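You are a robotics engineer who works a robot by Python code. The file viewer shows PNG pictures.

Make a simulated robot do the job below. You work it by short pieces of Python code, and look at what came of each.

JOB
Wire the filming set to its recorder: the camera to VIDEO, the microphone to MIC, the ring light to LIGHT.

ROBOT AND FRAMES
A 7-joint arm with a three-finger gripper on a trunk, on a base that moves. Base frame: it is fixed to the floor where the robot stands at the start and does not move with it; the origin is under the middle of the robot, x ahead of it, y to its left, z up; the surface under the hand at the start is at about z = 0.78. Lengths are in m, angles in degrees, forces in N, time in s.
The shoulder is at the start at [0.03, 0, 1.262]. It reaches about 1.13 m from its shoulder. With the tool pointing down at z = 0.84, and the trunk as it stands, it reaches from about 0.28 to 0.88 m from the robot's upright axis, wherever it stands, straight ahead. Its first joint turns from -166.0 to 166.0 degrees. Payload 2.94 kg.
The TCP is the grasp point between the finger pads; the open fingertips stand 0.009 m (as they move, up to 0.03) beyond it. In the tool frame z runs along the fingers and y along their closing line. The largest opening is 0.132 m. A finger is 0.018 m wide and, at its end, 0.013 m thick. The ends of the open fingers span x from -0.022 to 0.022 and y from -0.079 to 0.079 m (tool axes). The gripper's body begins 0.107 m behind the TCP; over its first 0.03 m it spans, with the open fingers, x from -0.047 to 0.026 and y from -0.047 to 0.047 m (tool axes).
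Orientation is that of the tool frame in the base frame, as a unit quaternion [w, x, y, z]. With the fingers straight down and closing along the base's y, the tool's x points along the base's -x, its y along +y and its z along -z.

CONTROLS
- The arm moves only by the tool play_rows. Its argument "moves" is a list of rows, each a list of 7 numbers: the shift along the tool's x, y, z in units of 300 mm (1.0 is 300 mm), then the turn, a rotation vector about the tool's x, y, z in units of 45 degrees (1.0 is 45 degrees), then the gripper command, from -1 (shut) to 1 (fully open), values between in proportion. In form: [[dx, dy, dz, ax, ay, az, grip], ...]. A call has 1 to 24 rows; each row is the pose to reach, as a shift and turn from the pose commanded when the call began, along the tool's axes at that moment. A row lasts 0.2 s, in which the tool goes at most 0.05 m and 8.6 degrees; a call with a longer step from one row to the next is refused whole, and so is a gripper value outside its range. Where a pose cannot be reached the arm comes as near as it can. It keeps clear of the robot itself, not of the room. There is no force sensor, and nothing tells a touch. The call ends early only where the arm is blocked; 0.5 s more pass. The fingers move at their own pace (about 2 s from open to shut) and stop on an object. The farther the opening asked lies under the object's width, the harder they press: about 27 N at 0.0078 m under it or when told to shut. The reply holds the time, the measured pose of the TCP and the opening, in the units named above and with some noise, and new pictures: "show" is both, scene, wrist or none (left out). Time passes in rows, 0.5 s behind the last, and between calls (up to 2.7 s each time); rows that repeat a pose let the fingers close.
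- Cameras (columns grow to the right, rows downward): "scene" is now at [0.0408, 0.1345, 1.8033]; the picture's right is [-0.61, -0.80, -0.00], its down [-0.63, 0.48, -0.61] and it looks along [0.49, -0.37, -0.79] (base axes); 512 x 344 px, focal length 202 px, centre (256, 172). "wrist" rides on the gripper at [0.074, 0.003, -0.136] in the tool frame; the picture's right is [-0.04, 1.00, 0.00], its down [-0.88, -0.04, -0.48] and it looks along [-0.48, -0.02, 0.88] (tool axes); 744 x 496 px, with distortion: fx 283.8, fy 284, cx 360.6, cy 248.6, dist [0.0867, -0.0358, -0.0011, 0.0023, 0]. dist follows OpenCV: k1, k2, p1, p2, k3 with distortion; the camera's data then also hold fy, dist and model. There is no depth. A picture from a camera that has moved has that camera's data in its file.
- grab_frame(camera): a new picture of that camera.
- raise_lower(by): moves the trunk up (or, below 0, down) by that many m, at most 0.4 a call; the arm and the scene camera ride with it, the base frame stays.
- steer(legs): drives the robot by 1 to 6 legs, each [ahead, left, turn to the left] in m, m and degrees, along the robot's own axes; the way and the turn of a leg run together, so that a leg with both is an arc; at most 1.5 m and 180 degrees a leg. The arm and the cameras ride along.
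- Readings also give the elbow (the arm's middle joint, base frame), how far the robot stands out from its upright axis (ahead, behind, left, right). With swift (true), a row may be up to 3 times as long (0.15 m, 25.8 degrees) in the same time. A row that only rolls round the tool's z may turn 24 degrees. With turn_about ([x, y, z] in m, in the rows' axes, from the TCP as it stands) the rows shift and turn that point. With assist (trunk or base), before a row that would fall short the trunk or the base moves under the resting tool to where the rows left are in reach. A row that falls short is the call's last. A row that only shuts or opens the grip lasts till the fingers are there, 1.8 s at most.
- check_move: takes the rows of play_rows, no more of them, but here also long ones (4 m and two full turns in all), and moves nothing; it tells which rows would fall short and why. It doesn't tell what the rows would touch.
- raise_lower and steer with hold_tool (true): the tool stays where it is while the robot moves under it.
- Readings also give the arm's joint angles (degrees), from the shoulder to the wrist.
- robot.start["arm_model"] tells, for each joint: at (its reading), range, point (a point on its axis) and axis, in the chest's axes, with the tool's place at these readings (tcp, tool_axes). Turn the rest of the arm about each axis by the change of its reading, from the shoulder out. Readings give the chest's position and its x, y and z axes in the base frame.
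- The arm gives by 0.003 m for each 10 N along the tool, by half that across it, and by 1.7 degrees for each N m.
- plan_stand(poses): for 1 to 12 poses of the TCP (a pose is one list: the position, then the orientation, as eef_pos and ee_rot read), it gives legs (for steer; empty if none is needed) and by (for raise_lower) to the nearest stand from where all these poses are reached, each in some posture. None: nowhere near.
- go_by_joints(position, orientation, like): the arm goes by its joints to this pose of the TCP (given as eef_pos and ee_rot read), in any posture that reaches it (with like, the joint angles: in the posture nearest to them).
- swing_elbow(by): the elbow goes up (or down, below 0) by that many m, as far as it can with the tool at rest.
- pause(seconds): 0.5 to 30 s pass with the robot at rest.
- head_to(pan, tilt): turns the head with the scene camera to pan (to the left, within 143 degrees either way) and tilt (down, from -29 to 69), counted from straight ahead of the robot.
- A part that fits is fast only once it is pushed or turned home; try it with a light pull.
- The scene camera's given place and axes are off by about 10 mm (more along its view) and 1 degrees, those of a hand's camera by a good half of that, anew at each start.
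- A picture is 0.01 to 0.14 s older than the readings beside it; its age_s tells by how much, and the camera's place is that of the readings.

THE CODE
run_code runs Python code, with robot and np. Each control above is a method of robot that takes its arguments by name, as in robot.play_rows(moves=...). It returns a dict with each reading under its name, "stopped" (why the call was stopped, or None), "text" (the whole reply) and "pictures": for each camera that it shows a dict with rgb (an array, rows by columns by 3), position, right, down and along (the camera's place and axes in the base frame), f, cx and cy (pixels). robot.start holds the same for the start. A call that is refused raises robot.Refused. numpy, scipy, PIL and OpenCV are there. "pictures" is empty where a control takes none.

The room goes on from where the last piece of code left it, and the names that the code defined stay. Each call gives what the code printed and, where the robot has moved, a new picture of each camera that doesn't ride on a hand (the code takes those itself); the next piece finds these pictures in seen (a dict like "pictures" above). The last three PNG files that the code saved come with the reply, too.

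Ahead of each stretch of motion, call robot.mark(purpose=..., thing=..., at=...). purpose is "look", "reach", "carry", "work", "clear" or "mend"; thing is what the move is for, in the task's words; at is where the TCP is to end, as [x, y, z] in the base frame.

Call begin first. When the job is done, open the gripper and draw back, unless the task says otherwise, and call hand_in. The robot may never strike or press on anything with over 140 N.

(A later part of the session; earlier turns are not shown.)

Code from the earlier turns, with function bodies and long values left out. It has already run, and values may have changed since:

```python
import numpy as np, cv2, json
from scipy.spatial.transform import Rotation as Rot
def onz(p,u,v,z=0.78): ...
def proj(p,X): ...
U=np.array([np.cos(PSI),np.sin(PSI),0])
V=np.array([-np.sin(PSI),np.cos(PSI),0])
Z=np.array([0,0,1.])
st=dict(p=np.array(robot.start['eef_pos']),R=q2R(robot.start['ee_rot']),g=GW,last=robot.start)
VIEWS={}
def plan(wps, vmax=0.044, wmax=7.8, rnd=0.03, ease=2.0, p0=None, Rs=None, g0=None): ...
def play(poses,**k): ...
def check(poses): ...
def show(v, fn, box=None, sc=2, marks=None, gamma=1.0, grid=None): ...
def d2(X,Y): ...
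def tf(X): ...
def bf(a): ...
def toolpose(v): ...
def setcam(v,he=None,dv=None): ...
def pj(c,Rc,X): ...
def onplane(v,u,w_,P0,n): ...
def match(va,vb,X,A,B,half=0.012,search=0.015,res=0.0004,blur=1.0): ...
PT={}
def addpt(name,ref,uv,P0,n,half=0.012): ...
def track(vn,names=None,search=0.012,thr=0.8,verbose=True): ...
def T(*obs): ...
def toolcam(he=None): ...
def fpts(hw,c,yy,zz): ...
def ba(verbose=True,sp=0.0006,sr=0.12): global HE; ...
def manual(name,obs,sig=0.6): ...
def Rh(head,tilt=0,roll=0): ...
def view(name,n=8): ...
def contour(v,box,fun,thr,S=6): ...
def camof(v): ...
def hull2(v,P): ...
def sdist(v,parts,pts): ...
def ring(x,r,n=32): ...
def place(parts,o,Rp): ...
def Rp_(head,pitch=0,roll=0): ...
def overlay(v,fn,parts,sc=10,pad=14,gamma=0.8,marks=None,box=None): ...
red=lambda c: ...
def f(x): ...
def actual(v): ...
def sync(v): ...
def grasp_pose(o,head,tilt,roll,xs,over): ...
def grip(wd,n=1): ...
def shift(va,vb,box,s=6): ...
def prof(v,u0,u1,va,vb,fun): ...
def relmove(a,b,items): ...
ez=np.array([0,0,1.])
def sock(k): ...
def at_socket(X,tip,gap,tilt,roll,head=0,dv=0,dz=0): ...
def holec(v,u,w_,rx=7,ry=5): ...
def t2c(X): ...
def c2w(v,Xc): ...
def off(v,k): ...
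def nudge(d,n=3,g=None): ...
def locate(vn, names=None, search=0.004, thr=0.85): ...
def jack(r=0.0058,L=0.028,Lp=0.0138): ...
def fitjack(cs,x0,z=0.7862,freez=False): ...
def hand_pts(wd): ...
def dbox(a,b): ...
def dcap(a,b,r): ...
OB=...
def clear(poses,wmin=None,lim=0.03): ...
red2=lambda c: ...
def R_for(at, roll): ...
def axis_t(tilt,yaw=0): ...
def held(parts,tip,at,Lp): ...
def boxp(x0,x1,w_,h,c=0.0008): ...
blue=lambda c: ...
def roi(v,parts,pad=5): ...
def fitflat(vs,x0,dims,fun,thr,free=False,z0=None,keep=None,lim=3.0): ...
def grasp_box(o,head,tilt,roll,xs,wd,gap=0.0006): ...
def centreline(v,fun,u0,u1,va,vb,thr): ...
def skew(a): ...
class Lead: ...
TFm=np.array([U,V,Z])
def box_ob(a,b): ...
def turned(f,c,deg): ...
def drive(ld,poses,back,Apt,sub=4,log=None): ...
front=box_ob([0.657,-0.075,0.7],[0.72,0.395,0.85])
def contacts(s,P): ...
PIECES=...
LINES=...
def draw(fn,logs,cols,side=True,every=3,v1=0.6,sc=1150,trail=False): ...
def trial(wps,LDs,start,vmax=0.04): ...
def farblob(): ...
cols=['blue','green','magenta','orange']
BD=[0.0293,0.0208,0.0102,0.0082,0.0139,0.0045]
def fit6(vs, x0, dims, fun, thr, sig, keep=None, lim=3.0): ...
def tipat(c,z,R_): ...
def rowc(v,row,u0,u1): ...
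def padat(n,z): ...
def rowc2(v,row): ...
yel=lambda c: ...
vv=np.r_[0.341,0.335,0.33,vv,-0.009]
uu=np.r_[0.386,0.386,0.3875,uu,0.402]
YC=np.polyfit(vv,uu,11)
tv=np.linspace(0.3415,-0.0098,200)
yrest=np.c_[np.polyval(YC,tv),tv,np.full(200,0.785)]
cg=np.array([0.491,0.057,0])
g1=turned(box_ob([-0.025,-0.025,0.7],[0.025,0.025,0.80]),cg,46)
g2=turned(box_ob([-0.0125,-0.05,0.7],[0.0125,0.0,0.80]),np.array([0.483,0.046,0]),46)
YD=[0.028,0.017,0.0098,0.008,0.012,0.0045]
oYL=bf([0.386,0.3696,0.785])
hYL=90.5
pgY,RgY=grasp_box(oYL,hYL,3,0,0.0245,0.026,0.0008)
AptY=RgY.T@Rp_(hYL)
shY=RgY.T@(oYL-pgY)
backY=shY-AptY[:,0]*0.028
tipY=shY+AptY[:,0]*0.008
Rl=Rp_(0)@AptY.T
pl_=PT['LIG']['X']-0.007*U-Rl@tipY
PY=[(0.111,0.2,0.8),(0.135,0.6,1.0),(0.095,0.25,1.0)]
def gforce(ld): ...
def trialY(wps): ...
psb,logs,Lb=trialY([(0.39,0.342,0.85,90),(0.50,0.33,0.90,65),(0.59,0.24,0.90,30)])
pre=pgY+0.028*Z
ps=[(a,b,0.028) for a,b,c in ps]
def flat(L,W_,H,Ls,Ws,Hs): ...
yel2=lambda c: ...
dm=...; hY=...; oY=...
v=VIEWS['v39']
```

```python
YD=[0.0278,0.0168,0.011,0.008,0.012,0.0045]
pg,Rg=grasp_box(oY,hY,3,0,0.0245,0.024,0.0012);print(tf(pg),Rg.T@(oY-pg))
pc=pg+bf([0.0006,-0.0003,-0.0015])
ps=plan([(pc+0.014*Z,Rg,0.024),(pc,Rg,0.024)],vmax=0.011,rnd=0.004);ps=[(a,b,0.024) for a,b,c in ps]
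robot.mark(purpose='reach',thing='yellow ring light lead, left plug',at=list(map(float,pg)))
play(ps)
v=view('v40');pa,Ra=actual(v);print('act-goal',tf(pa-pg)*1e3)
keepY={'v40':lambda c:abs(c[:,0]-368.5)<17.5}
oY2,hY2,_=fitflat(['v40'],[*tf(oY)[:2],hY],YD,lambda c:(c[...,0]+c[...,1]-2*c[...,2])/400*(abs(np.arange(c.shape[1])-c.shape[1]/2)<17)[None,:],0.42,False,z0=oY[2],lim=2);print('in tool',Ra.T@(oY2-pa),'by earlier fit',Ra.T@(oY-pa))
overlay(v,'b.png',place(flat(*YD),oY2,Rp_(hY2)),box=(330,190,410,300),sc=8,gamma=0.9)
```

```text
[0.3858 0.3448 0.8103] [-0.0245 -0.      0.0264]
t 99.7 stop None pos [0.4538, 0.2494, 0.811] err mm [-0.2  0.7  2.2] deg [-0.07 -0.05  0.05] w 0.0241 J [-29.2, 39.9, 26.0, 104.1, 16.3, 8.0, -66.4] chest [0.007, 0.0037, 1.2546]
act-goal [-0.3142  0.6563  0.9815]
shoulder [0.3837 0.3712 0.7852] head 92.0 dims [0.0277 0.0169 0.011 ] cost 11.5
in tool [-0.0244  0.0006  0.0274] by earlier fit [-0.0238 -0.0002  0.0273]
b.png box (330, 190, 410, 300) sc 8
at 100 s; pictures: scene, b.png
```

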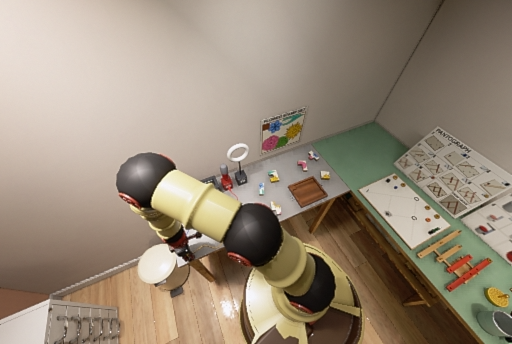

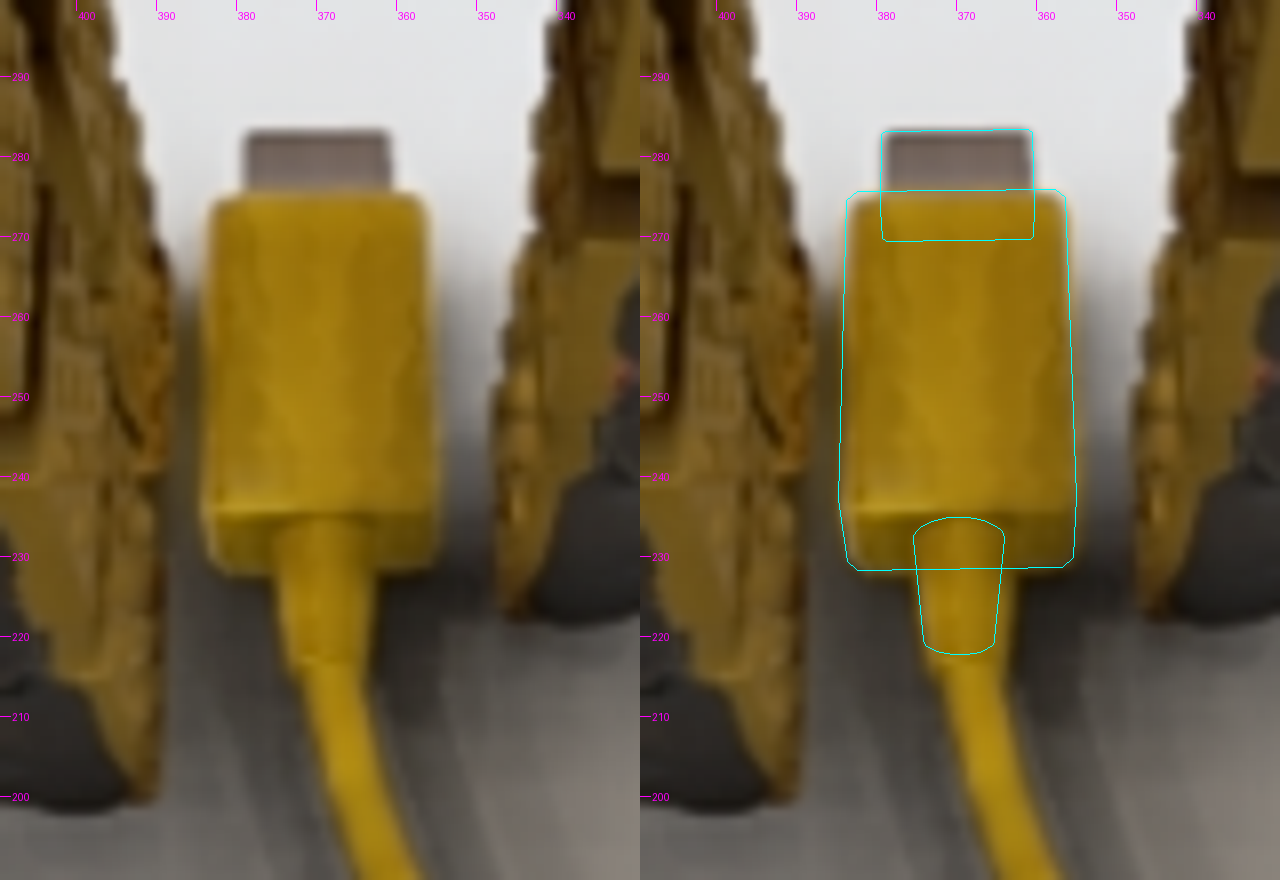

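```python
grip(0.0)
v=view('v41');s1=shift(VIEWS['v40'],v,(358,268,381,288));print('w',v['w'],s1,shift(VIEWS['v40'],v,(359,212,380,242)))
AptY=Rh(0,3,0).T@Rp_(0);tipY=np.array([-0.0244,0,0.0272])+AptY[:,0]*0.008
Rl=Rp_(0)@AptY.T;pl_=PT['LIG']['X']-0.007*U-Rl@tipY-0.001*Z
if 0.015<v['w']<0.019:
    ps=plan([(bf([0.39,0.342,0.85]),Rh(90,3,0),0),(bf([0.485,0.30,0.895]),Rh(58,3,0),0),(bf([0.572,0.205,0.885]),Rh(18,3,0),0),(pl_-0.02*U+0.012*Z+0.004*V,Rl,0),(pl_,Rl,0)],vmax=0.03,wmax=7,rnd=0.022);clear(ps,0.017);check(ps)
    robot.mark(purpose='carry',thing='yellow ring light lead, plug to LIGHT',at=list(map(float,pl_)))
    play(ps)
    v=view('v42');locate('v42',['PHO','lPHO','lVID','lCAM','lMIC','lOUT','POW','lPOW']);show(v,'a.png');show(v,'b.png',(342,220,396,305),14,gamma=0.6,marks=[proj(v,PT['LIG']['X'])[0]])
```

```text
t 100.6 stop None pos [0.453, 0.2485, 0.8092] err mm [-1.  -0.2  0.4] deg [-0.22  0.13  0.06] w 0.0168 J [-29.2, 40.0, 25.9, 104.2, 16.0, 8.0, -66.0] chest [0.0073, 0.0036, 1.2545]
w 0.0168 (array([-1.  ,  1.67]), 1.0) (array([-0.67,  2.  ]), 0.96)
clear {'rec': (0.0167, 17), 'table': (0.0067, 0), 'redM': (0.0166, 17)}
18 every row is in reach
t 104.7 stop None pos [0.635, 0.0206, 0.8458] err mm [-1.7  0.6  2.1] deg [-0.24  0.03  0.12] w 0.0168 J [-2.3, 45.9, 16.9, 93.1, -2.6, 20.9, 17.7] chest [0.0077, 0.0022, 1.2557]
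dv [ 0.1 -0.3 -0.6] [-0.    0.02 -0.06] {'POW': [-0.0, 0.0], 'lCAM': [-0.0, 0.0], 'lVID': [-0.0, -0.0], 'lOUT': [0.0, -0.0]}
a.png box (0, 0, 744, 496) sc 2
b.png box (342, 220, 396, 305) sc 14
at 105 s; pictures: scene, a.png, b.png
```

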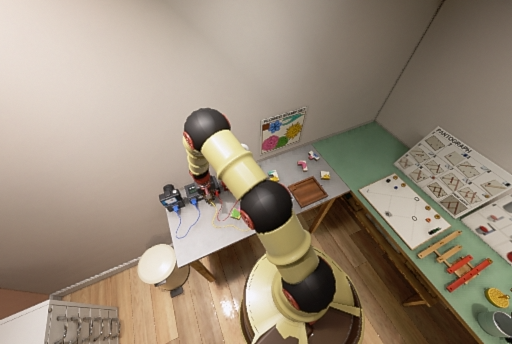

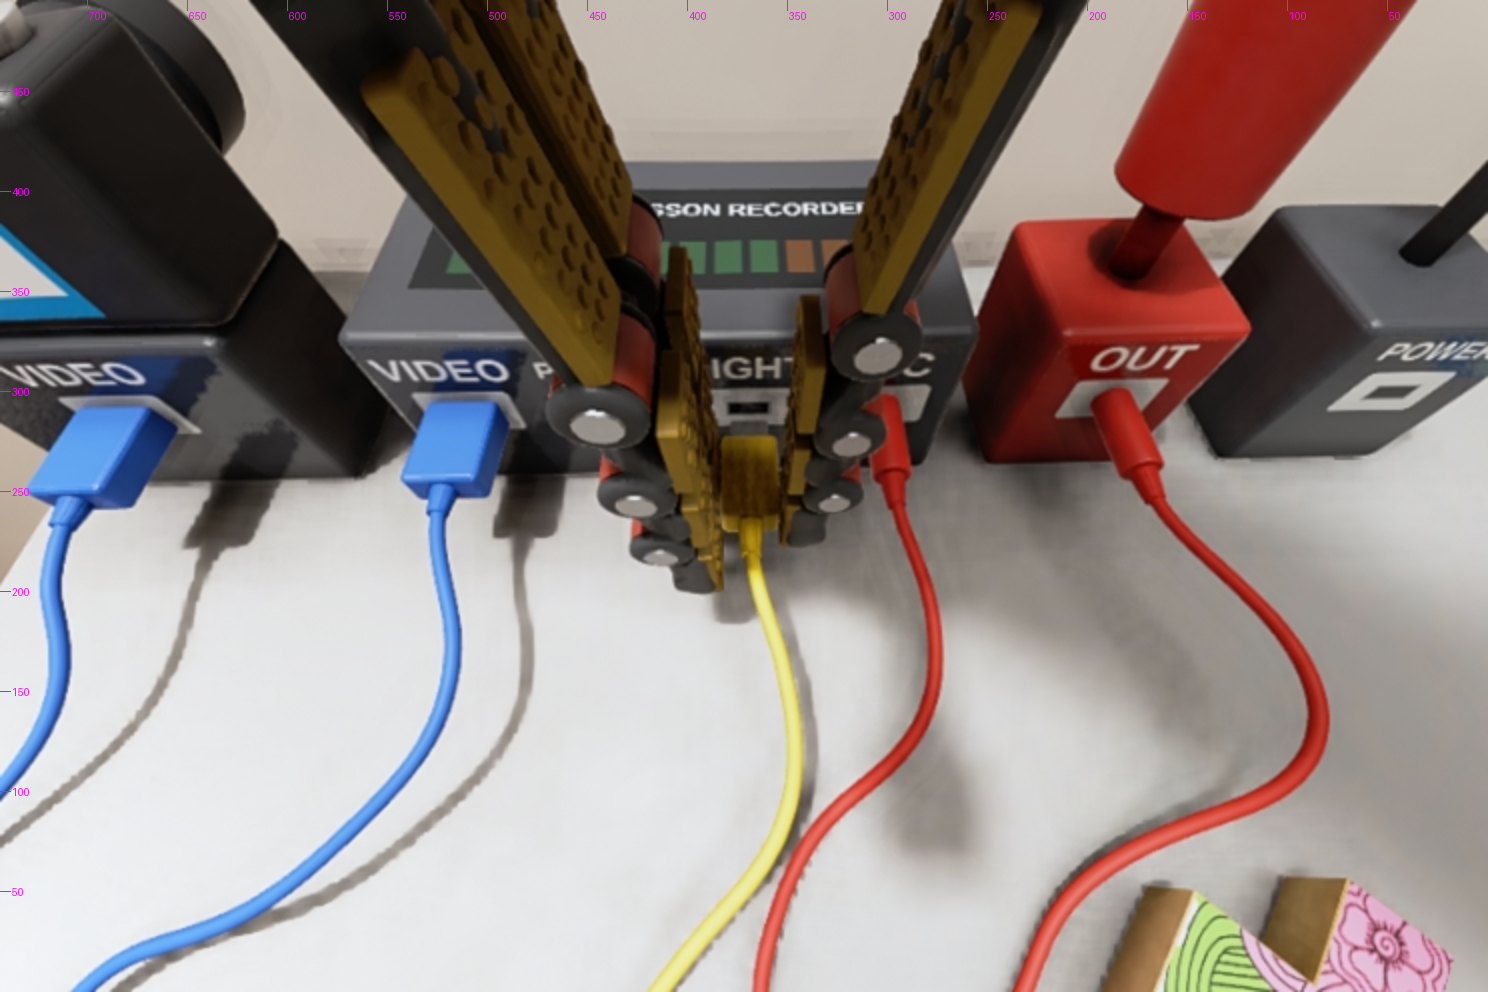

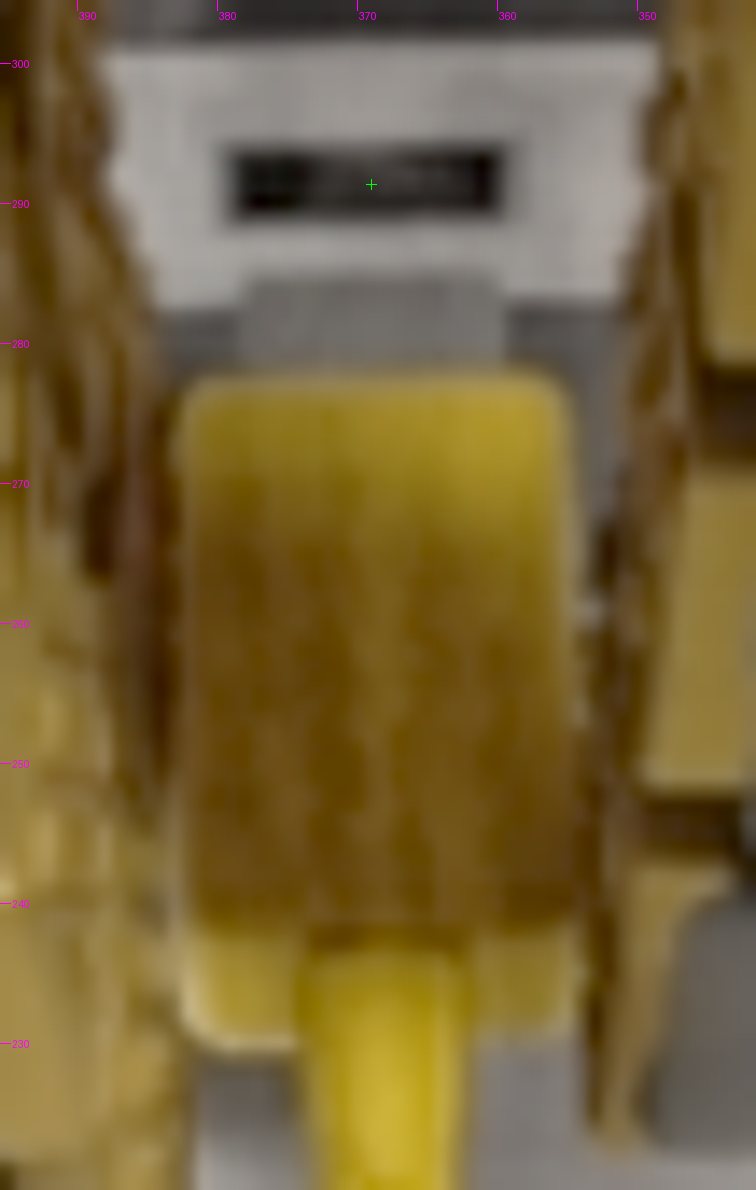

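```python
a,b=VIEWS['v40'],VIEWS['v41'];show(a,'a.png')
v=VIEWS['v42']
for k,keep in (('CAM',lambda c:c[:,1]<280),('VID',lambda c:c[:,1]<280)):
    x=fit6(['v42'],[*tf(PT[k]['X']),0,0,0],BD,blue,0.36,[.003,.0004,.0003,1,1,1],keep={'v42':keep});print(k,(x[:3]-tf(PT[k]['X']))*1e3)
show(v,'b.png',(630,230,744,310),11)
for n,bx in dict(tabedge=(250,310,300,330),cab=(350,400,385,430),floor=(560,240,640,300),cable=(325,90,360,140),blue=(100,240,220,320),leg=(540,250,580,290)).items(): print(n,shift(a,b,bx))
```

```text
a.png box (0, 0, 744, 496) sc 2
pose [0.6559 0.35   0.8193 0.4466 1.415  4.5133] cost 20.4
CAM [ 0.0699 -0.0904  0.039 ]
pose [ 0.6562  0.2508  0.8193 -0.5812 -1.0092  1.7825] cost 16.6
VID [ 0.0367 -0.1737  0.2547]
b.png box (630, 230, 744, 310) sc 11
tabedge (array([6.  , 5.17]), 0.45)
cab (array([0.  , 0.83]), 0.97)
floor (array([-0.17,  0.33]), 0.99)
cable (array([-0.5 ,  3.17]), 0.99)
blue (array([-0.5 ,  2.17]), 0.99)
leg (array([-0.33,  0.33]), 0.99)
at 105 s; pictures: a.png, b.png
```

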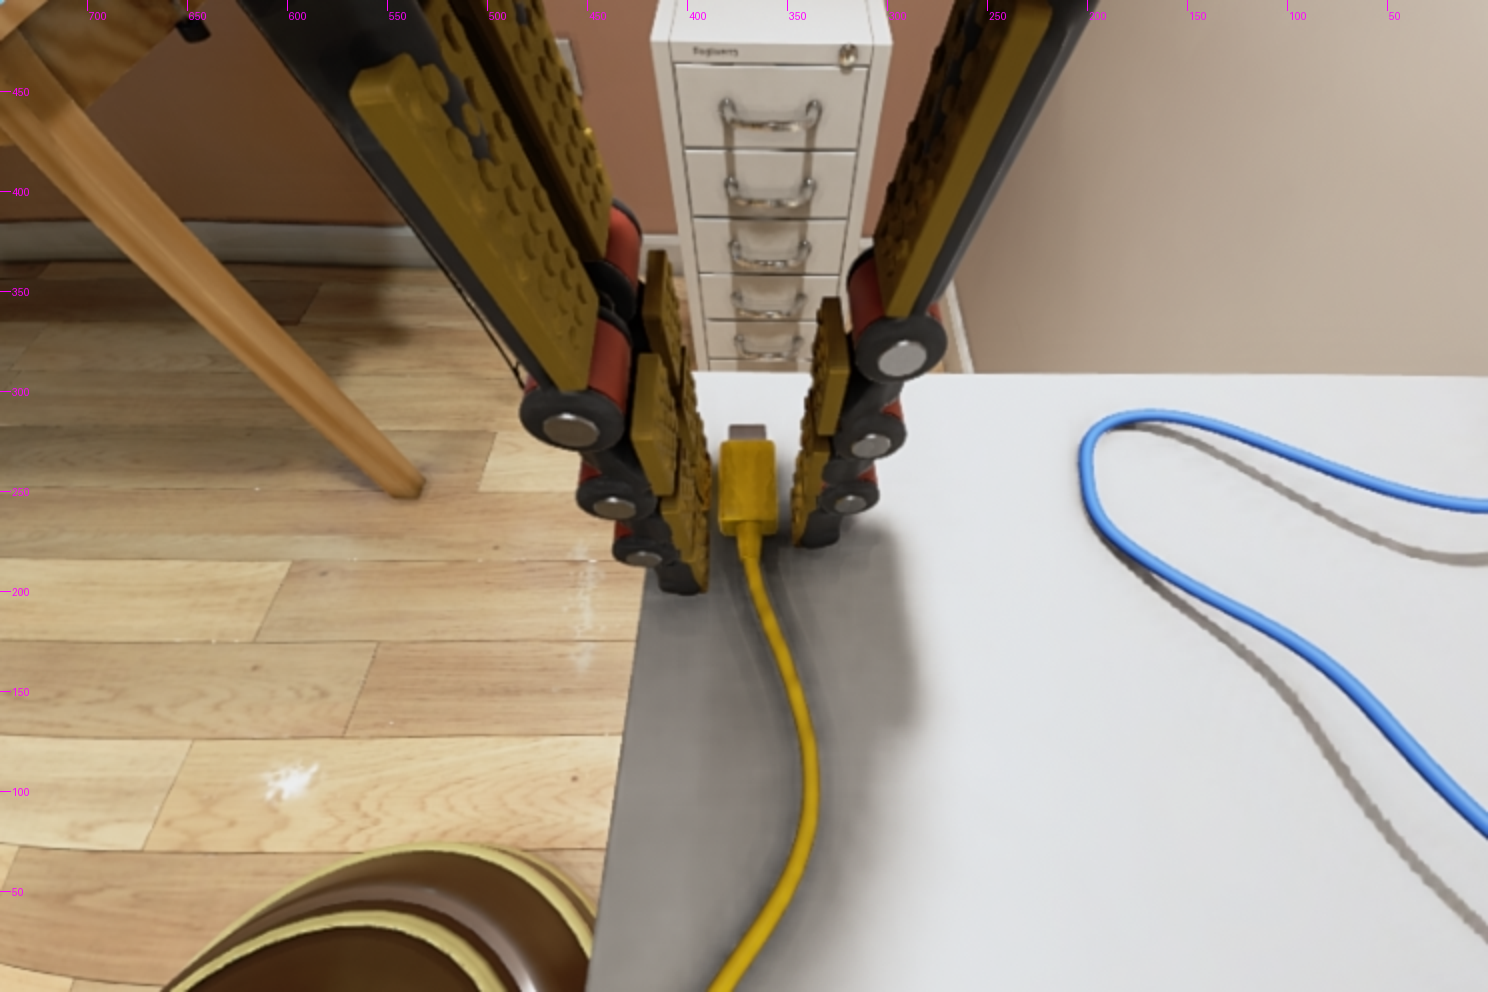

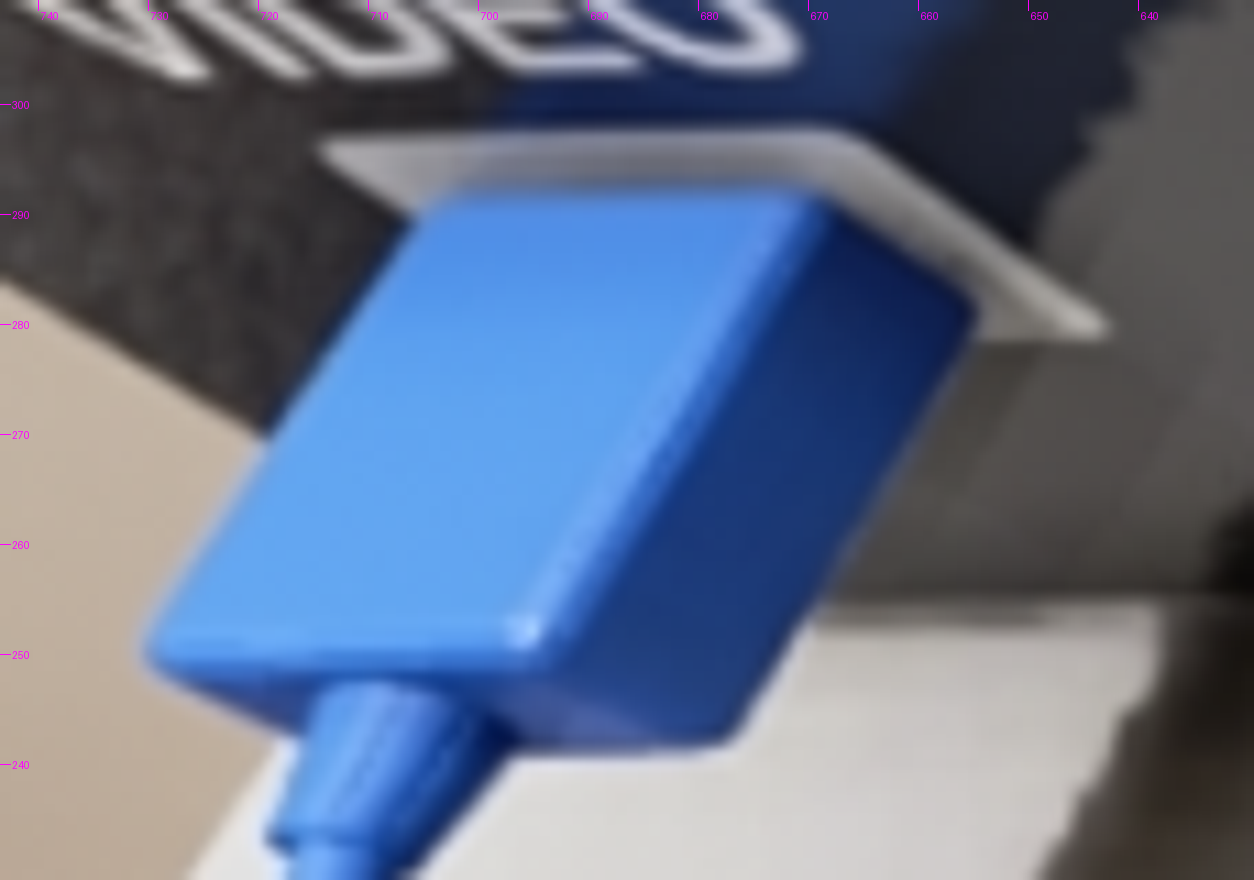

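```python
v=VIEWS['v42'];tc=toolcam();e_=onplane(tc,369.0,285.0,ez*0.0253,ez);tipY=e_-AptY[:,2]*0.00225;print(tipY)
TIPC=t2c(tipY);d=off(v,'LIG');hl=tf(onplane(v,369.3,291.5,PT['LIG']['X'],U)-PT['LIG']['X']);print('seen hole - model',hl*1e3);d=d-hl
pa,Ra=actual(v);print('plug yaw,pitch,roll',Rot.from_matrix(TFm@Ra@AptY).as_euler('ZYX',degrees=True))
robot.mark(purpose='work',thing='yellow plug into LIGHT',at=list(map(float,st['p']+0.016*U)))
p0=st['p'].copy();play([(p0+bf([a,-d[1],-d[2]*1.15]),st['R'],0) for a in (0.003,0.006,0.0085,0.003-d[0],0.004-d[0])])
LN=['lVID','lCAM','lOUT','POW']
v=view('v43');locate('v43',LN);d=off(v,'LIG');show(v,'b.png',(342,255,396,305),18,gamma=0.6,marks=[proj(v,PT['LIG']['X'])[0]])
```

```text
[-0.0334 -0.      0.0275]
tip - hole (u,v,z) mm [-7.3  0.1  0.3] act-cmd [-1.4  0.2  1.1]
seen hole - model [0.     0.2139 0.1917]
plug yaw,pitch,roll [-0.0255 -0.0905 -0.2462]
t 106.0 stop None pos [0.6453, 0.0179, 0.8436] err mm [-2.4  0.3 -0. ] deg [-0.07  0.47  0.25] w 0.0168 J [-2.0, 47.2, 16.3, 91.1, -2.2, 22.5, 16.8] chest [0.0073, 0.0015, 1.2561]
dv [-0.4 -0.   0.4] [-0.07  0.01 -0.03] {'POW': [-0.1, 0.1], 'lCAM': [0.0, 0.1], 'lVID': [-0.0, -0.2], 'lOUT': [0.1, -0.1]}
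tip - hole (u,v,z) mm [ 1.9 -0.  -0.7] act-cmd [-3.2 -0.1  0.5]
b.png box (342, 255, 396, 305) sc 18
at 106 s; pictures: scene, b.png
```

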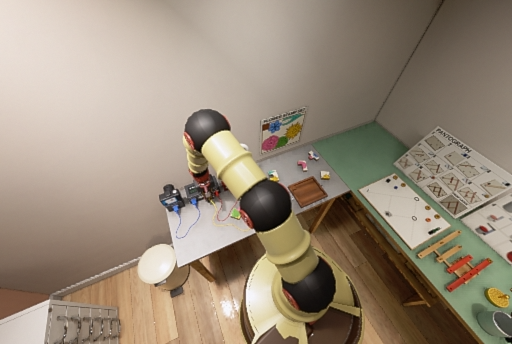

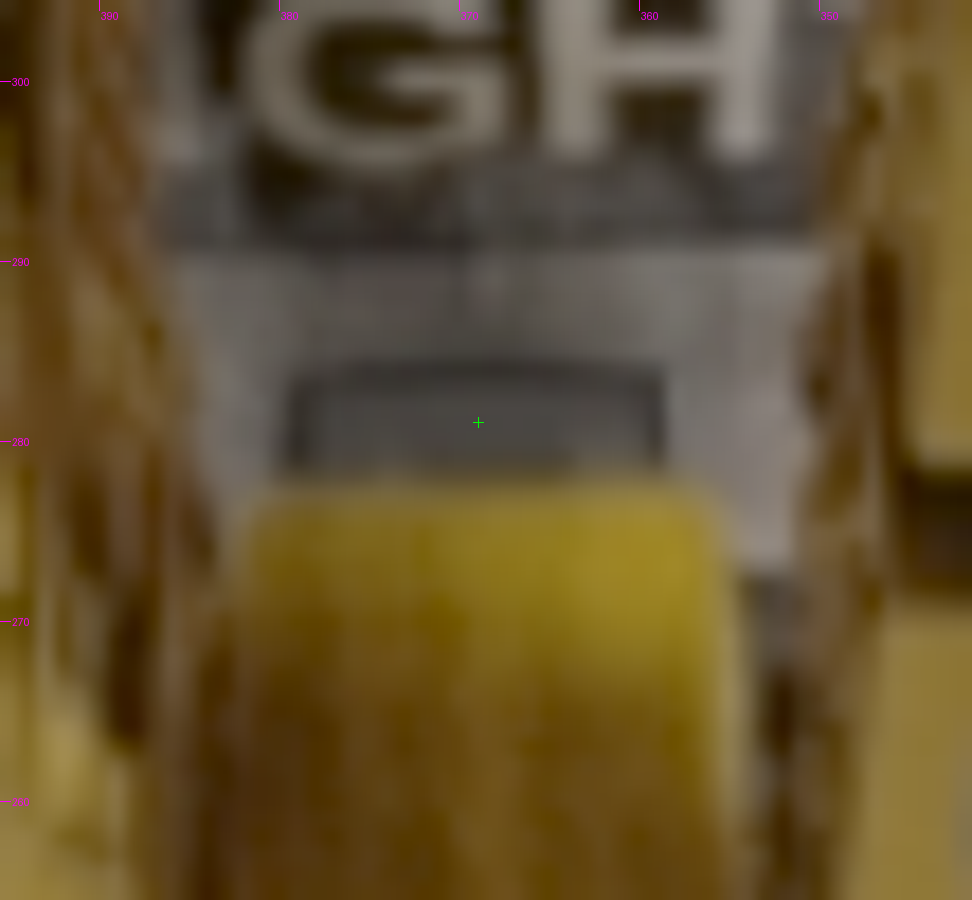

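```python
p0=st['p'].copy();play([(p0+bf([a,0,0.0004]),st['R'],0) for a in (0.0025,0.005,0.0075,0.01,0.0115,0.012)])
v=view('v44');locate('v44',LN);d=off(v,'LIG');show(v,'b.png',(342,255,396,305),18,gamma=0.6,marks=[proj(v,PT['LIG']['X'])[0]])
print('plug shift',shift(VIEWS['v42'],v,(359,214,379,242)))
```

```text
t 107.5 stop None pos [0.6512, 0.0172, 0.8449] err mm [-8.2  2.3  0.9] deg [-0.14  0.82  0.12] w 0.0168 J [-1.8, 48.4, 15.7, 89.4, -1.8, 24.3, 16.2] chest [0.0041, 0.0016, 1.2552]
dv [-0.4 -0.3 -0.1] [-0.09  0.02  0.03] {'POW': [-0.0, 0.1], 'lVID': [-0.0, -0.0], 'lOUT': [0.0, -0.1]}
tip - hole (u,v,z) mm [ 8.7  0.3 -0.8] act-cmd [-8.3  0.4  0.2]
b.png box (342, 255, 396, 305) sc 18
plug shift (array([0.33, 0.67]), 0.95)
at 108 s; pictures: scene, b.png
```

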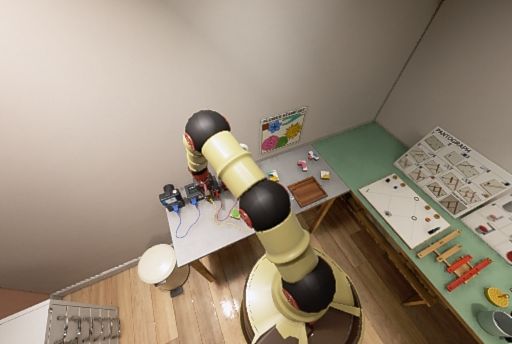

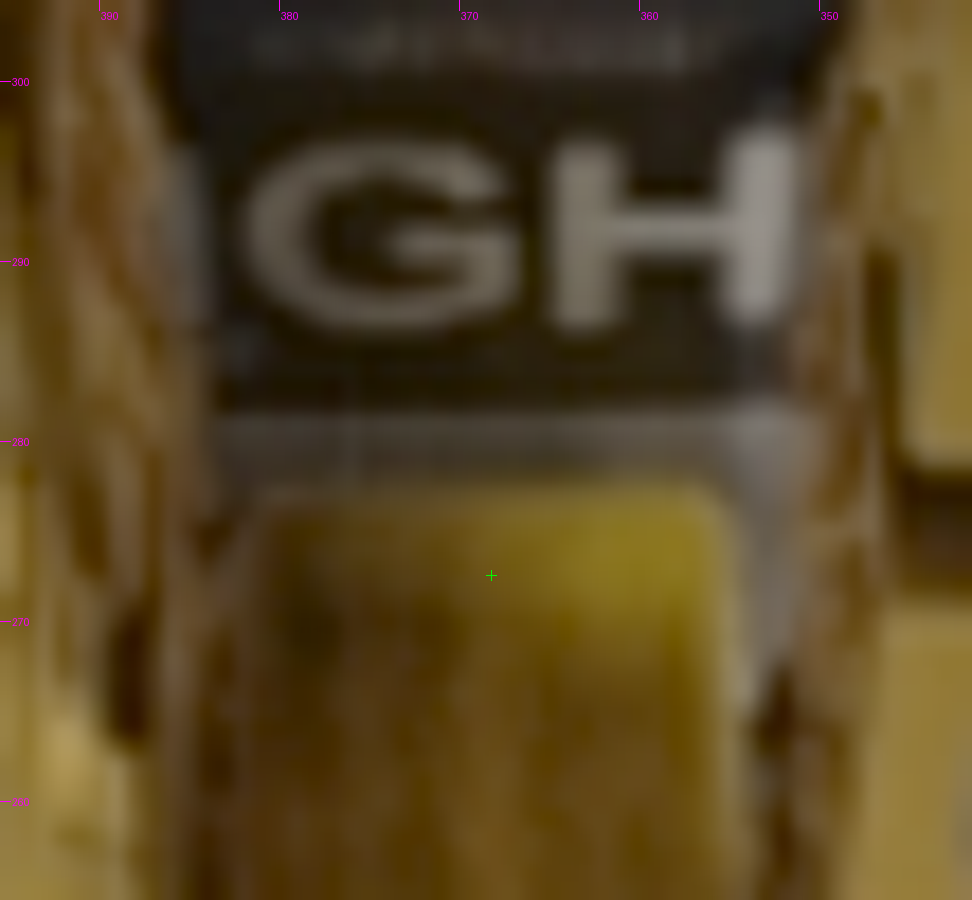

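```python
p0=st['p'].copy();play([(p0+U*a,st['R'],0) for a in (0.0015,0.0015,-0.002,-0.006,-0.009,-0.0102)])
v=view('v45');locate('v45',LN);d=off(v,'LIG')
print('plug shift',shift(VIEWS['v44'],v,(359,214,379,242)),'label shift',shift(VIEWS['v44'],v,(352,284,383,299)))
_,_,Lc=trialY([(0.39,0.342,0.85,90),(0.485,0.30,0.895,58),(0.572,0.205,0.885,18)])
# second carry: the far plug is driven, the seated one is a stiff spring
def second(ld,poses,back,Apt):
    # reverse the lead: start from the far plug, pin the other end by penalty
    J=ld.J.copy();Q=ld.Q.copy();rest=ld.X0[::-1]
    l2=Lead(rest,-88,hYL,1,0.0,ld.mu,(0.028,0.017,0.0098,0.008),obst=ld.obst,N=ld.N);l2.k=ld.k;l2.e=-ld.e[::-1];l2.Q=np.concatenate([Q[:-1][::-1],ld.B[None]]);l2.p=J[-1].copy();l2.P=l2.pts(l2.Q)[1];l2.wt[-1]=0
    pin=l2.P[l2.N-1:].copy();n0=l2.N-1
    def mk(ax,sg):
        def f(P):
            d=np.full(len(P),1.);n=np.zeros((len(P),3));n[:,ax]=sg;d[n0:]=sg*(P[n0:,ax]-pin[:,ax])+l2.rad[n0:];return d,n
        return f
    l2.obst=[lambda P:(np.full(len(P),1.),np.zeros((len(P),3))),g1,g2]+[mk(a,s) for a in range(3) for s in(-1,1)];lg=[];F=[]
    for a in zip(poses,poses[1:]):
        drive(l2,list(a),back,Apt,sub=3,log=lg);F.append(sum((400*np.clip(d,0,None)[:,None]*n).sum(0) for d,n in l2.contacts(l2.P)[2:4]))
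    F=np.array(F);print('side force max',np.linalg.norm(F[:,:2],axis=1).max().round(3),'end',F[-1].round(3),'z',l2.J[::2,2].round(3));return lg
def trial2(wps,fn):
    logs=[]
    for ld in Lc:
        e=ld.far()[1];o=bf(ld.P[-2]-0.008*(ld.Q[-1]@ld.Rf)[:,0]);pg2,Rg2=grasp_box(o,e[0],8,0,0.0245,0.024,0.001);Ap=Rg2.T@Rp_(e[0]);sh=Rg2.T@(o-pg2)
        Rw=Rp_(0)@Ap.T;pw=PT['POW']['X']-0.007*U-Rw@(sh+Ap[:,0]*0.008)
        ps=[(pg2,Rg2,0)]+plan([(bf(a[:3]),Rh(a[3],8,0),0) for a in wps]+[(pw-0.012*U+0.018*Z,Rw,0),(pw,Rw,0)],vmax=0.03,wmax=7,rnd=0.022,p0=pg2,Rs=Rg2,g0=0)+[(pw+0.015*U,Rw,0)]
        logs.append(second(ld,ps,sh-Ap[:,0]*0.028,Ap))
    clear(ps,0.017);draw(fn,logs,cols,side=True,trail=True,every=4)
trial2([(0.405,-0.012,0.875,-85),(0.46,-0.03,0.93,-60),(0.555,-0.045,0.92,-18)],'a.png')
```

```text
t 108.9 stop None pos [0.6509, 0.0173, 0.8445] err mm [1.4 0.1 0.5] deg [-0.24  0.03  0.12] w 0.0168 J [-2.0, 47.3, 16.3, 90.5, -2.5, 22.6, 17.1] chest [0.0081, 0.0005, 1.2554]
dv [ 0.  -0.2 -0.8] [-0.09  0.03 -0.01] {'POW': [-0.1, 0.1], 'lVID': [-0.1, -0.0], 'lOUT': [0.2, -0.1]}
tip - hole (u,v,z) mm [ 8.7  0.3 -0.7] act-cmd [ 1.5  0.3 -0.1]
plug shift (array([ 0.  , -0.17]), 0.99) label shift (array([-0.17,  0.33]), 0.98)
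18 (array([ 0.398, -0.011,  0.785]), array([-83.,  -1.,   1.])) tip [ 0.403 -0.046  0.785] force on piece 0
18 (array([ 0.399, -0.011,  0.784]), array([-83.,  -0.,   1.])) tip [ 0.403 -0.047  0.785] force on piece 0
18 (array([ 0.399, -0.009,  0.785]), array([-84.,  -0.,   0.])) tip [ 0.403 -0.045  0.785] force on piece 0
side force max 0.177 end [0.018 0.018 0.   ] z [0.819 0.813 0.804 0.796 0.791 0.785 0.782 0.784 0.794 0.804 0.813 0.819]
side force max 0.218 end [0.051 0.052 0.   ] z [0.819 0.815 0.806 0.8   0.795 0.788 0.783 0.784 0.794 0.805 0.814 0.819]
side force max 0.137 end [0. 0. 0.] z [0.819 0.812 0.802 0.794 0.788 0.784 0.782 0.784 0.792 0.802 0.812 0.819]
clear {'mic': (0.026, 18), 'pow': (0.0027, 18), 'pole': (0.0217, 18), 'ring': (0.0173, 18), 'table': (0.001, 0)}
at 109 s; pictures: scene, a.png
```

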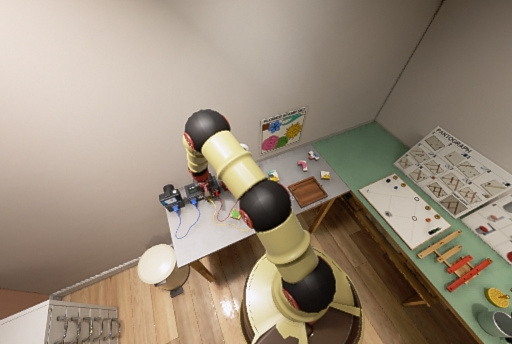

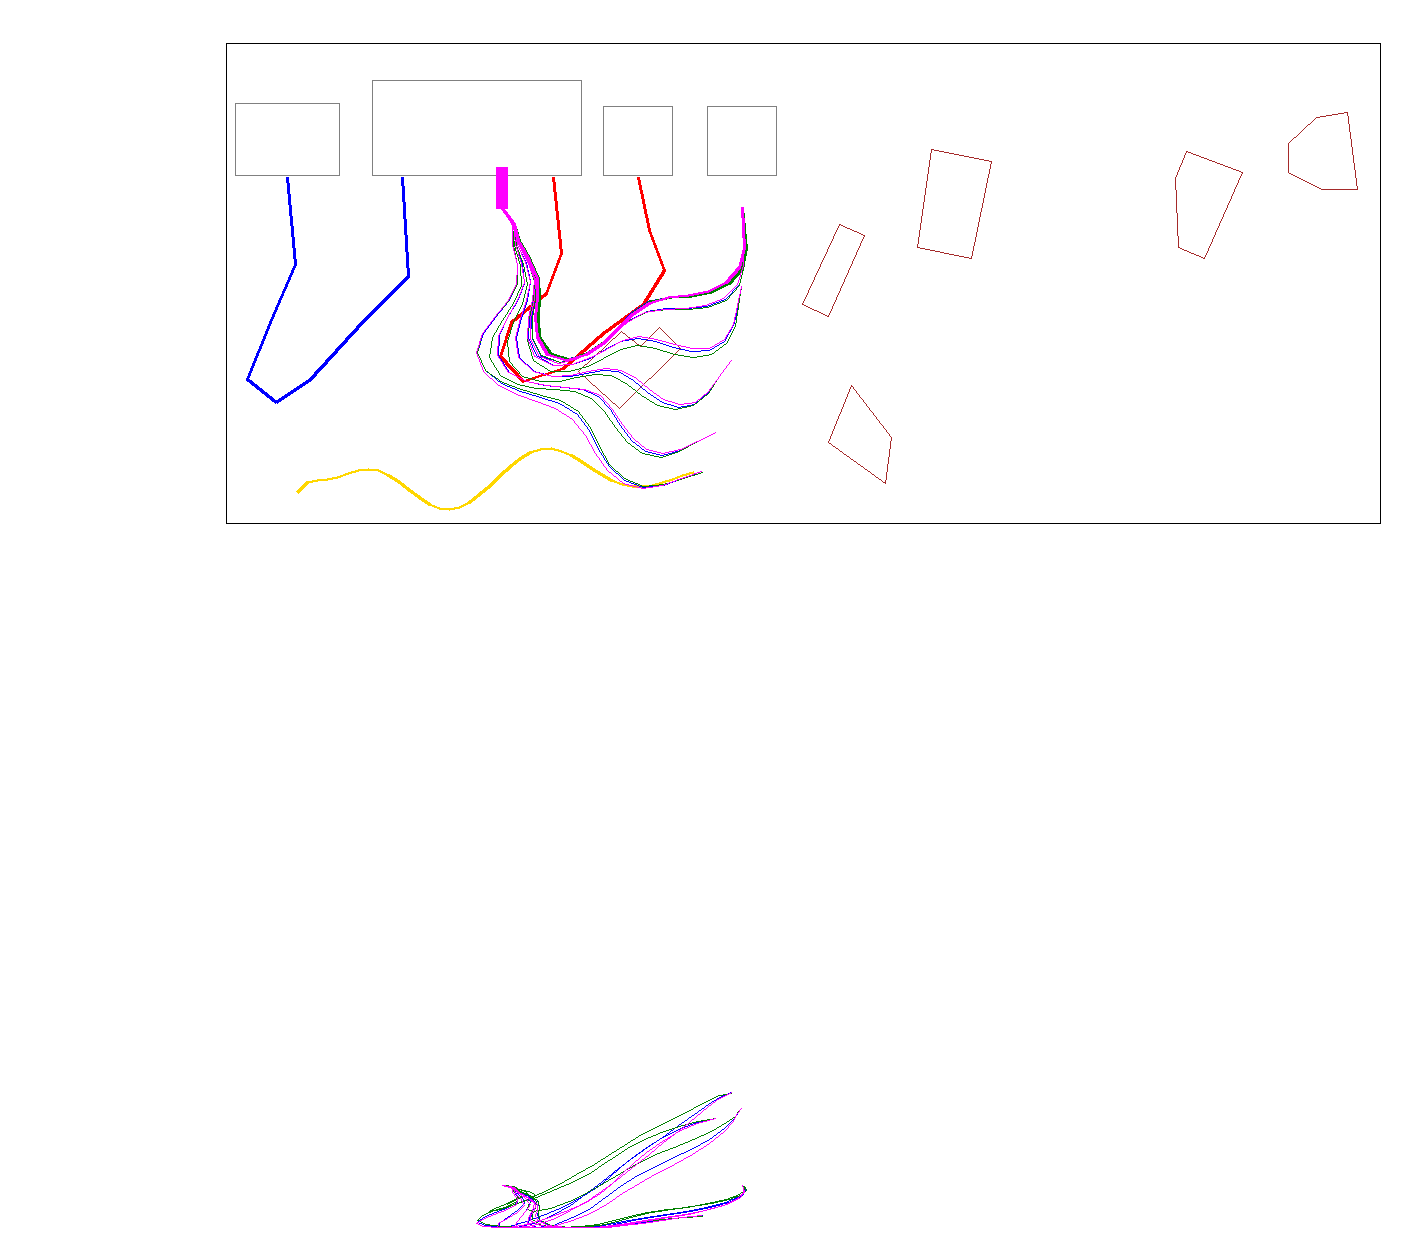

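```python
OB['yelL']=dbox([0.62,0.154,0.813],[0.657,0.171,0.825])
oY=bf([0.403,-0.0385,0.7852]);hY=-85
pg,Rg=grasp_box(oY,hY,8,0,0.0245,0.024,0.001);pre=pg+0.03*Z
ps=plan([(st['p']+0.022*Z-0.004*U,st['R'],0.024),(bf([0.555,0.12,0.885]),Rh(-22,4,0),0.024),(bf([0.44,0.02,0.87]),Rh(-72,7,0),0.024),(pre,Rg,0.024)],vmax=0.036,wmax=7.5,rnd=0.018);ps=[(a,b,0.024) for a,b,c in ps]
clear(ps,0.024);check(ps)
robot.mark(purpose='clear',thing='yellow plug in LIGHT',at=list(map(float,st['p']+0.022*Z)))
grip(0.024)
robot.mark(purpose='reach',thing='yellow ring light lead, second plug',at=list(map(float,pg)))
play(ps)
v=view('v46');locate('v46',['bluefl','teal','jig','yelC'],thr=0.8);show(v,'a.png');overlay(v,'b.png',place(flat(*YD),oY,Rp_(hY)),sc=9,gamma=1.0)
```

```text
clear {'rec': (0.0053, 0), 'green': (0.0276, 9), 'redM': (0.0142, 0), 'yelL': (0.0033, 0)}
14 every row is in reach
t 109.9 stop None pos [0.6495, 0.0174, 0.8447] err mm [0.  0.2 0.7] deg [-0.35  0.04  0.12] w 0.0239 J [-2.0, 47.2, 16.3, 90.7, -2.5, 22.6, 17.2] chest [0.0083, 0.0024, 1.2548]
t 113.1 stop None pos [0.3876, -0.0997, 0.8436] err mm [-0.4  0.3  1.8] deg [0.13 0.18 0.19] w 0.0239 J [10.0, 8.2, 62.8, 99.7, -41.5, 12.0, 128.7] chest [0.0053, 0.0001, 1.2554]
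dv [ 0.3  0.3 -0.3] [0.05 0.03 0.03] {'bluefl': [-0.2, -0.0], 'teal': [0.3, -0.1]}
a.png box (0, 0, 744, 496) sc 2
b.png box (341, 180, 394, 265) sc 9
at 113 s; pictures: scene, a.png, b.png
```

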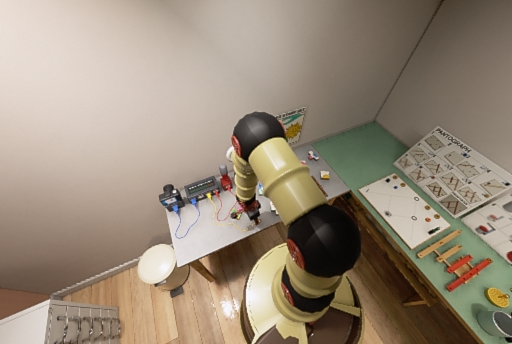

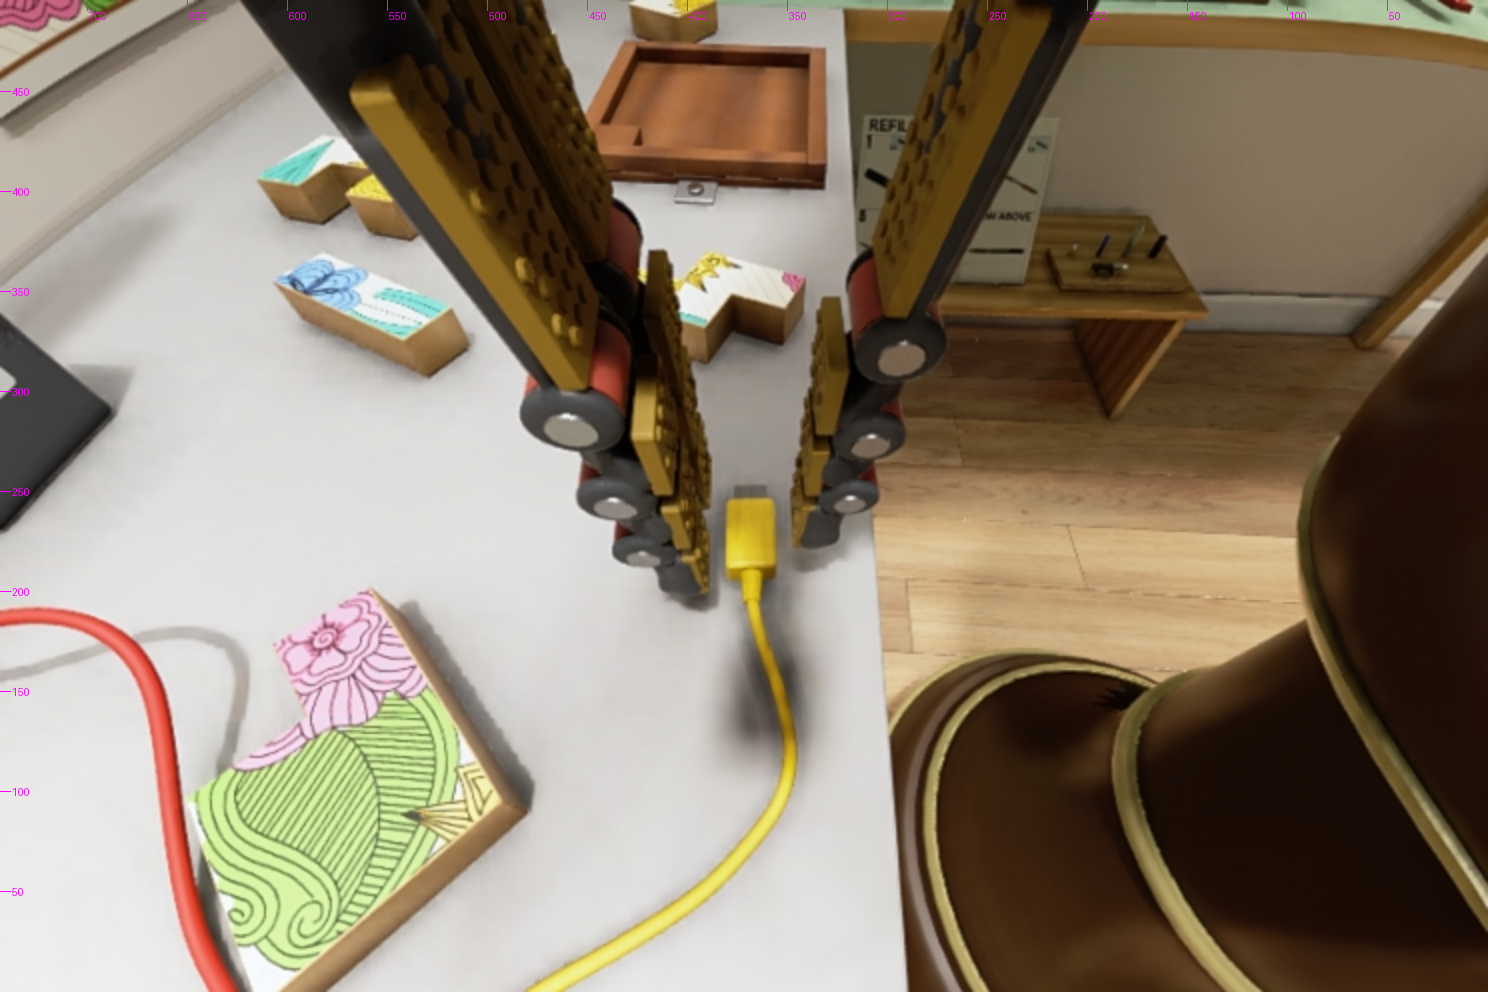

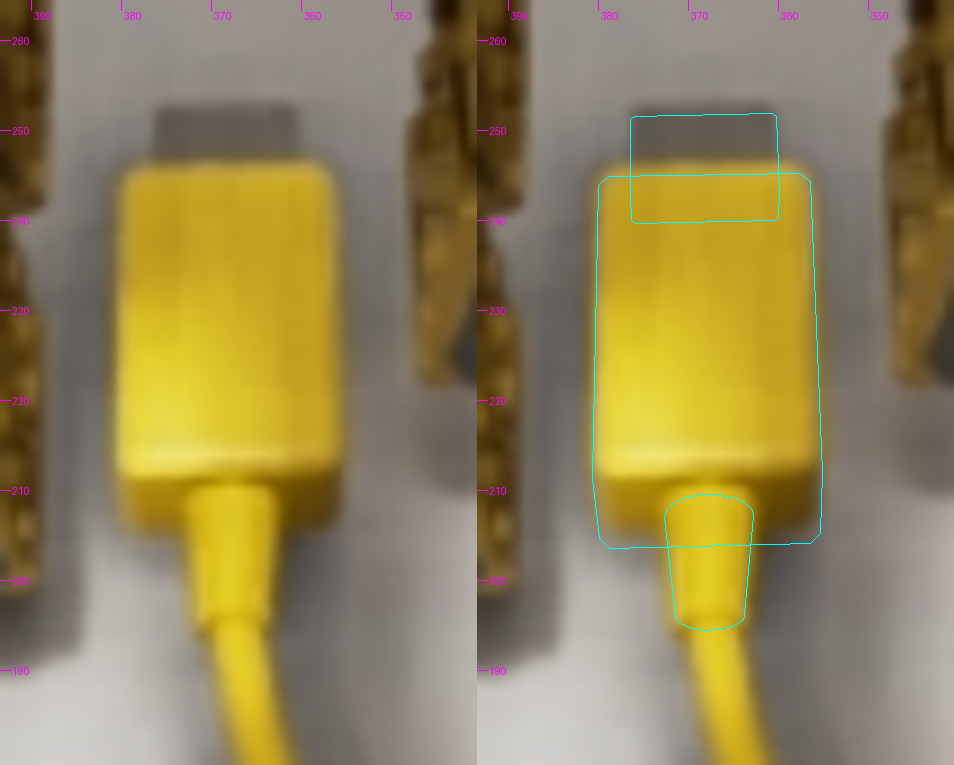

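```python
v=VIEWS['v46']
oY,hY,_=fitflat(['v46'],[0.403,-0.0395,-85],YD,yel2,0.42,False,z0=0.7852,lim=2.5)
g0=np.array([tf(onz(VIEWS['v1'],*d2(*xy),0.8))[:2] for xy in [(633,677),(664,683),(527,796),(571,657)]]);g1_=np.array([tf(onz(v,*d2(*xy),0.8))[:2] for xy in [(326,636),(374,589),(503,806),(188,802)]])
def moved(a,b):
    ca,cb=a.mean(0),b.mean(0);H=(a-ca).T@(b-cb);ang=np.arctan2(H[0,1]-H[1,0],H[0,0]+H[1,1]);R_=np.array([[np.cos(ang),-np.sin(ang)],[np.sin(ang),np.cos(ang)]]);c0=np.array([0.527,0.044])
    print('centre moved',(cb+R_@(c0-ca)-c0).round(4),'turned',np.degrees(ang).round(1),'points',np.linalg.norm(b-a,axis=1).round(4))
moved(g0,g1_)
pg,Rg=grasp_box(oY,hY,8,0,0.0245,0.024,0.001);print(tf(pg),Rg.T@(oY-pg));ac=tf(actual(v)[0]-st['p']);print('act-cmd',ac*1e3)
pc=pg-bf([ac[0],ac[1],0.0016])
ps=plan([(pc+0.014*Z,Rg,0.024),(pc,Rg,0.024)],vmax=0.011,rnd=0.004)
robot.mark(purpose='reach',thing='yellow ring light lead, second plug',at=list(map(float,pg)))
play(ps)
v=view('v47');locate('v47',['bluefl','teal'],thr=0.8);pa,Ra=actual(v);print('act-goal',tf(pa-pg)*1e3)
oY2,hY2,_=fitflat(['v47'],[*tf(oY)[:2],hY],YD,lambda c:(c[...,0]+c[...,1]-2*c[...,2])/400*(abs(np.arange(c.shape[1])-c.shape[1]/2)<17)[None,:],0.42,False,z0=oY[2],lim=2);print('in tool',Ra.T@(oY2-pa),'by earlier fit',Ra.T@(oY-pa))
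overlay(v,'b.png',place(flat(*YD),oY2,Rp_(hY2)),box=(330,190,410,300),sc=8,gamma=0.9)
```

```text
shoulder [ 0.4031 -0.0398  0.7852] head -85.3 dims [0.0278 0.0171 0.011 ] cost 12.1
centre moved [-0.0334  0.0111] turned 3.6 points [0.0312 0.0338 0.0363 0.036 ]
[ 0.4008 -0.0114  0.8118] [-0.0245 -0.      0.0303]
act-cmd [-0.176   0.3006  1.3408]
t 114.3 stop None pos [0.3881, -0.102, 0.8106] err mm [ 0.1 -0.4  0.4] deg [-0.11  0.25  0.05] w 0.0237 J [10.1, 10.0, 68.1, 93.7, -45.3, 11.4, 132.9] chest [0.0052, -0.0, 1.2559]
dv [ 0.2  0.1 -0.1] [ 0.02  0.02 -0.01] {'bluefl': [-0.3, 0.0], 'teal': [0.3, -0.1]}
act-goal [ 0.5203 -0.7157 -0.2512]
shoulder [ 0.4038 -0.0399  0.7852] head -85.0 dims [0.0277 0.0167 0.011 ] cost 7.6
in tool [-0.0239  0.0003  0.03  ] by earlier fit [-0.0237 -0.0003  0.03  ]
b.png box (330, 190, 410, 300) sc 8
at 114 s; pictures: scene, b.png
```

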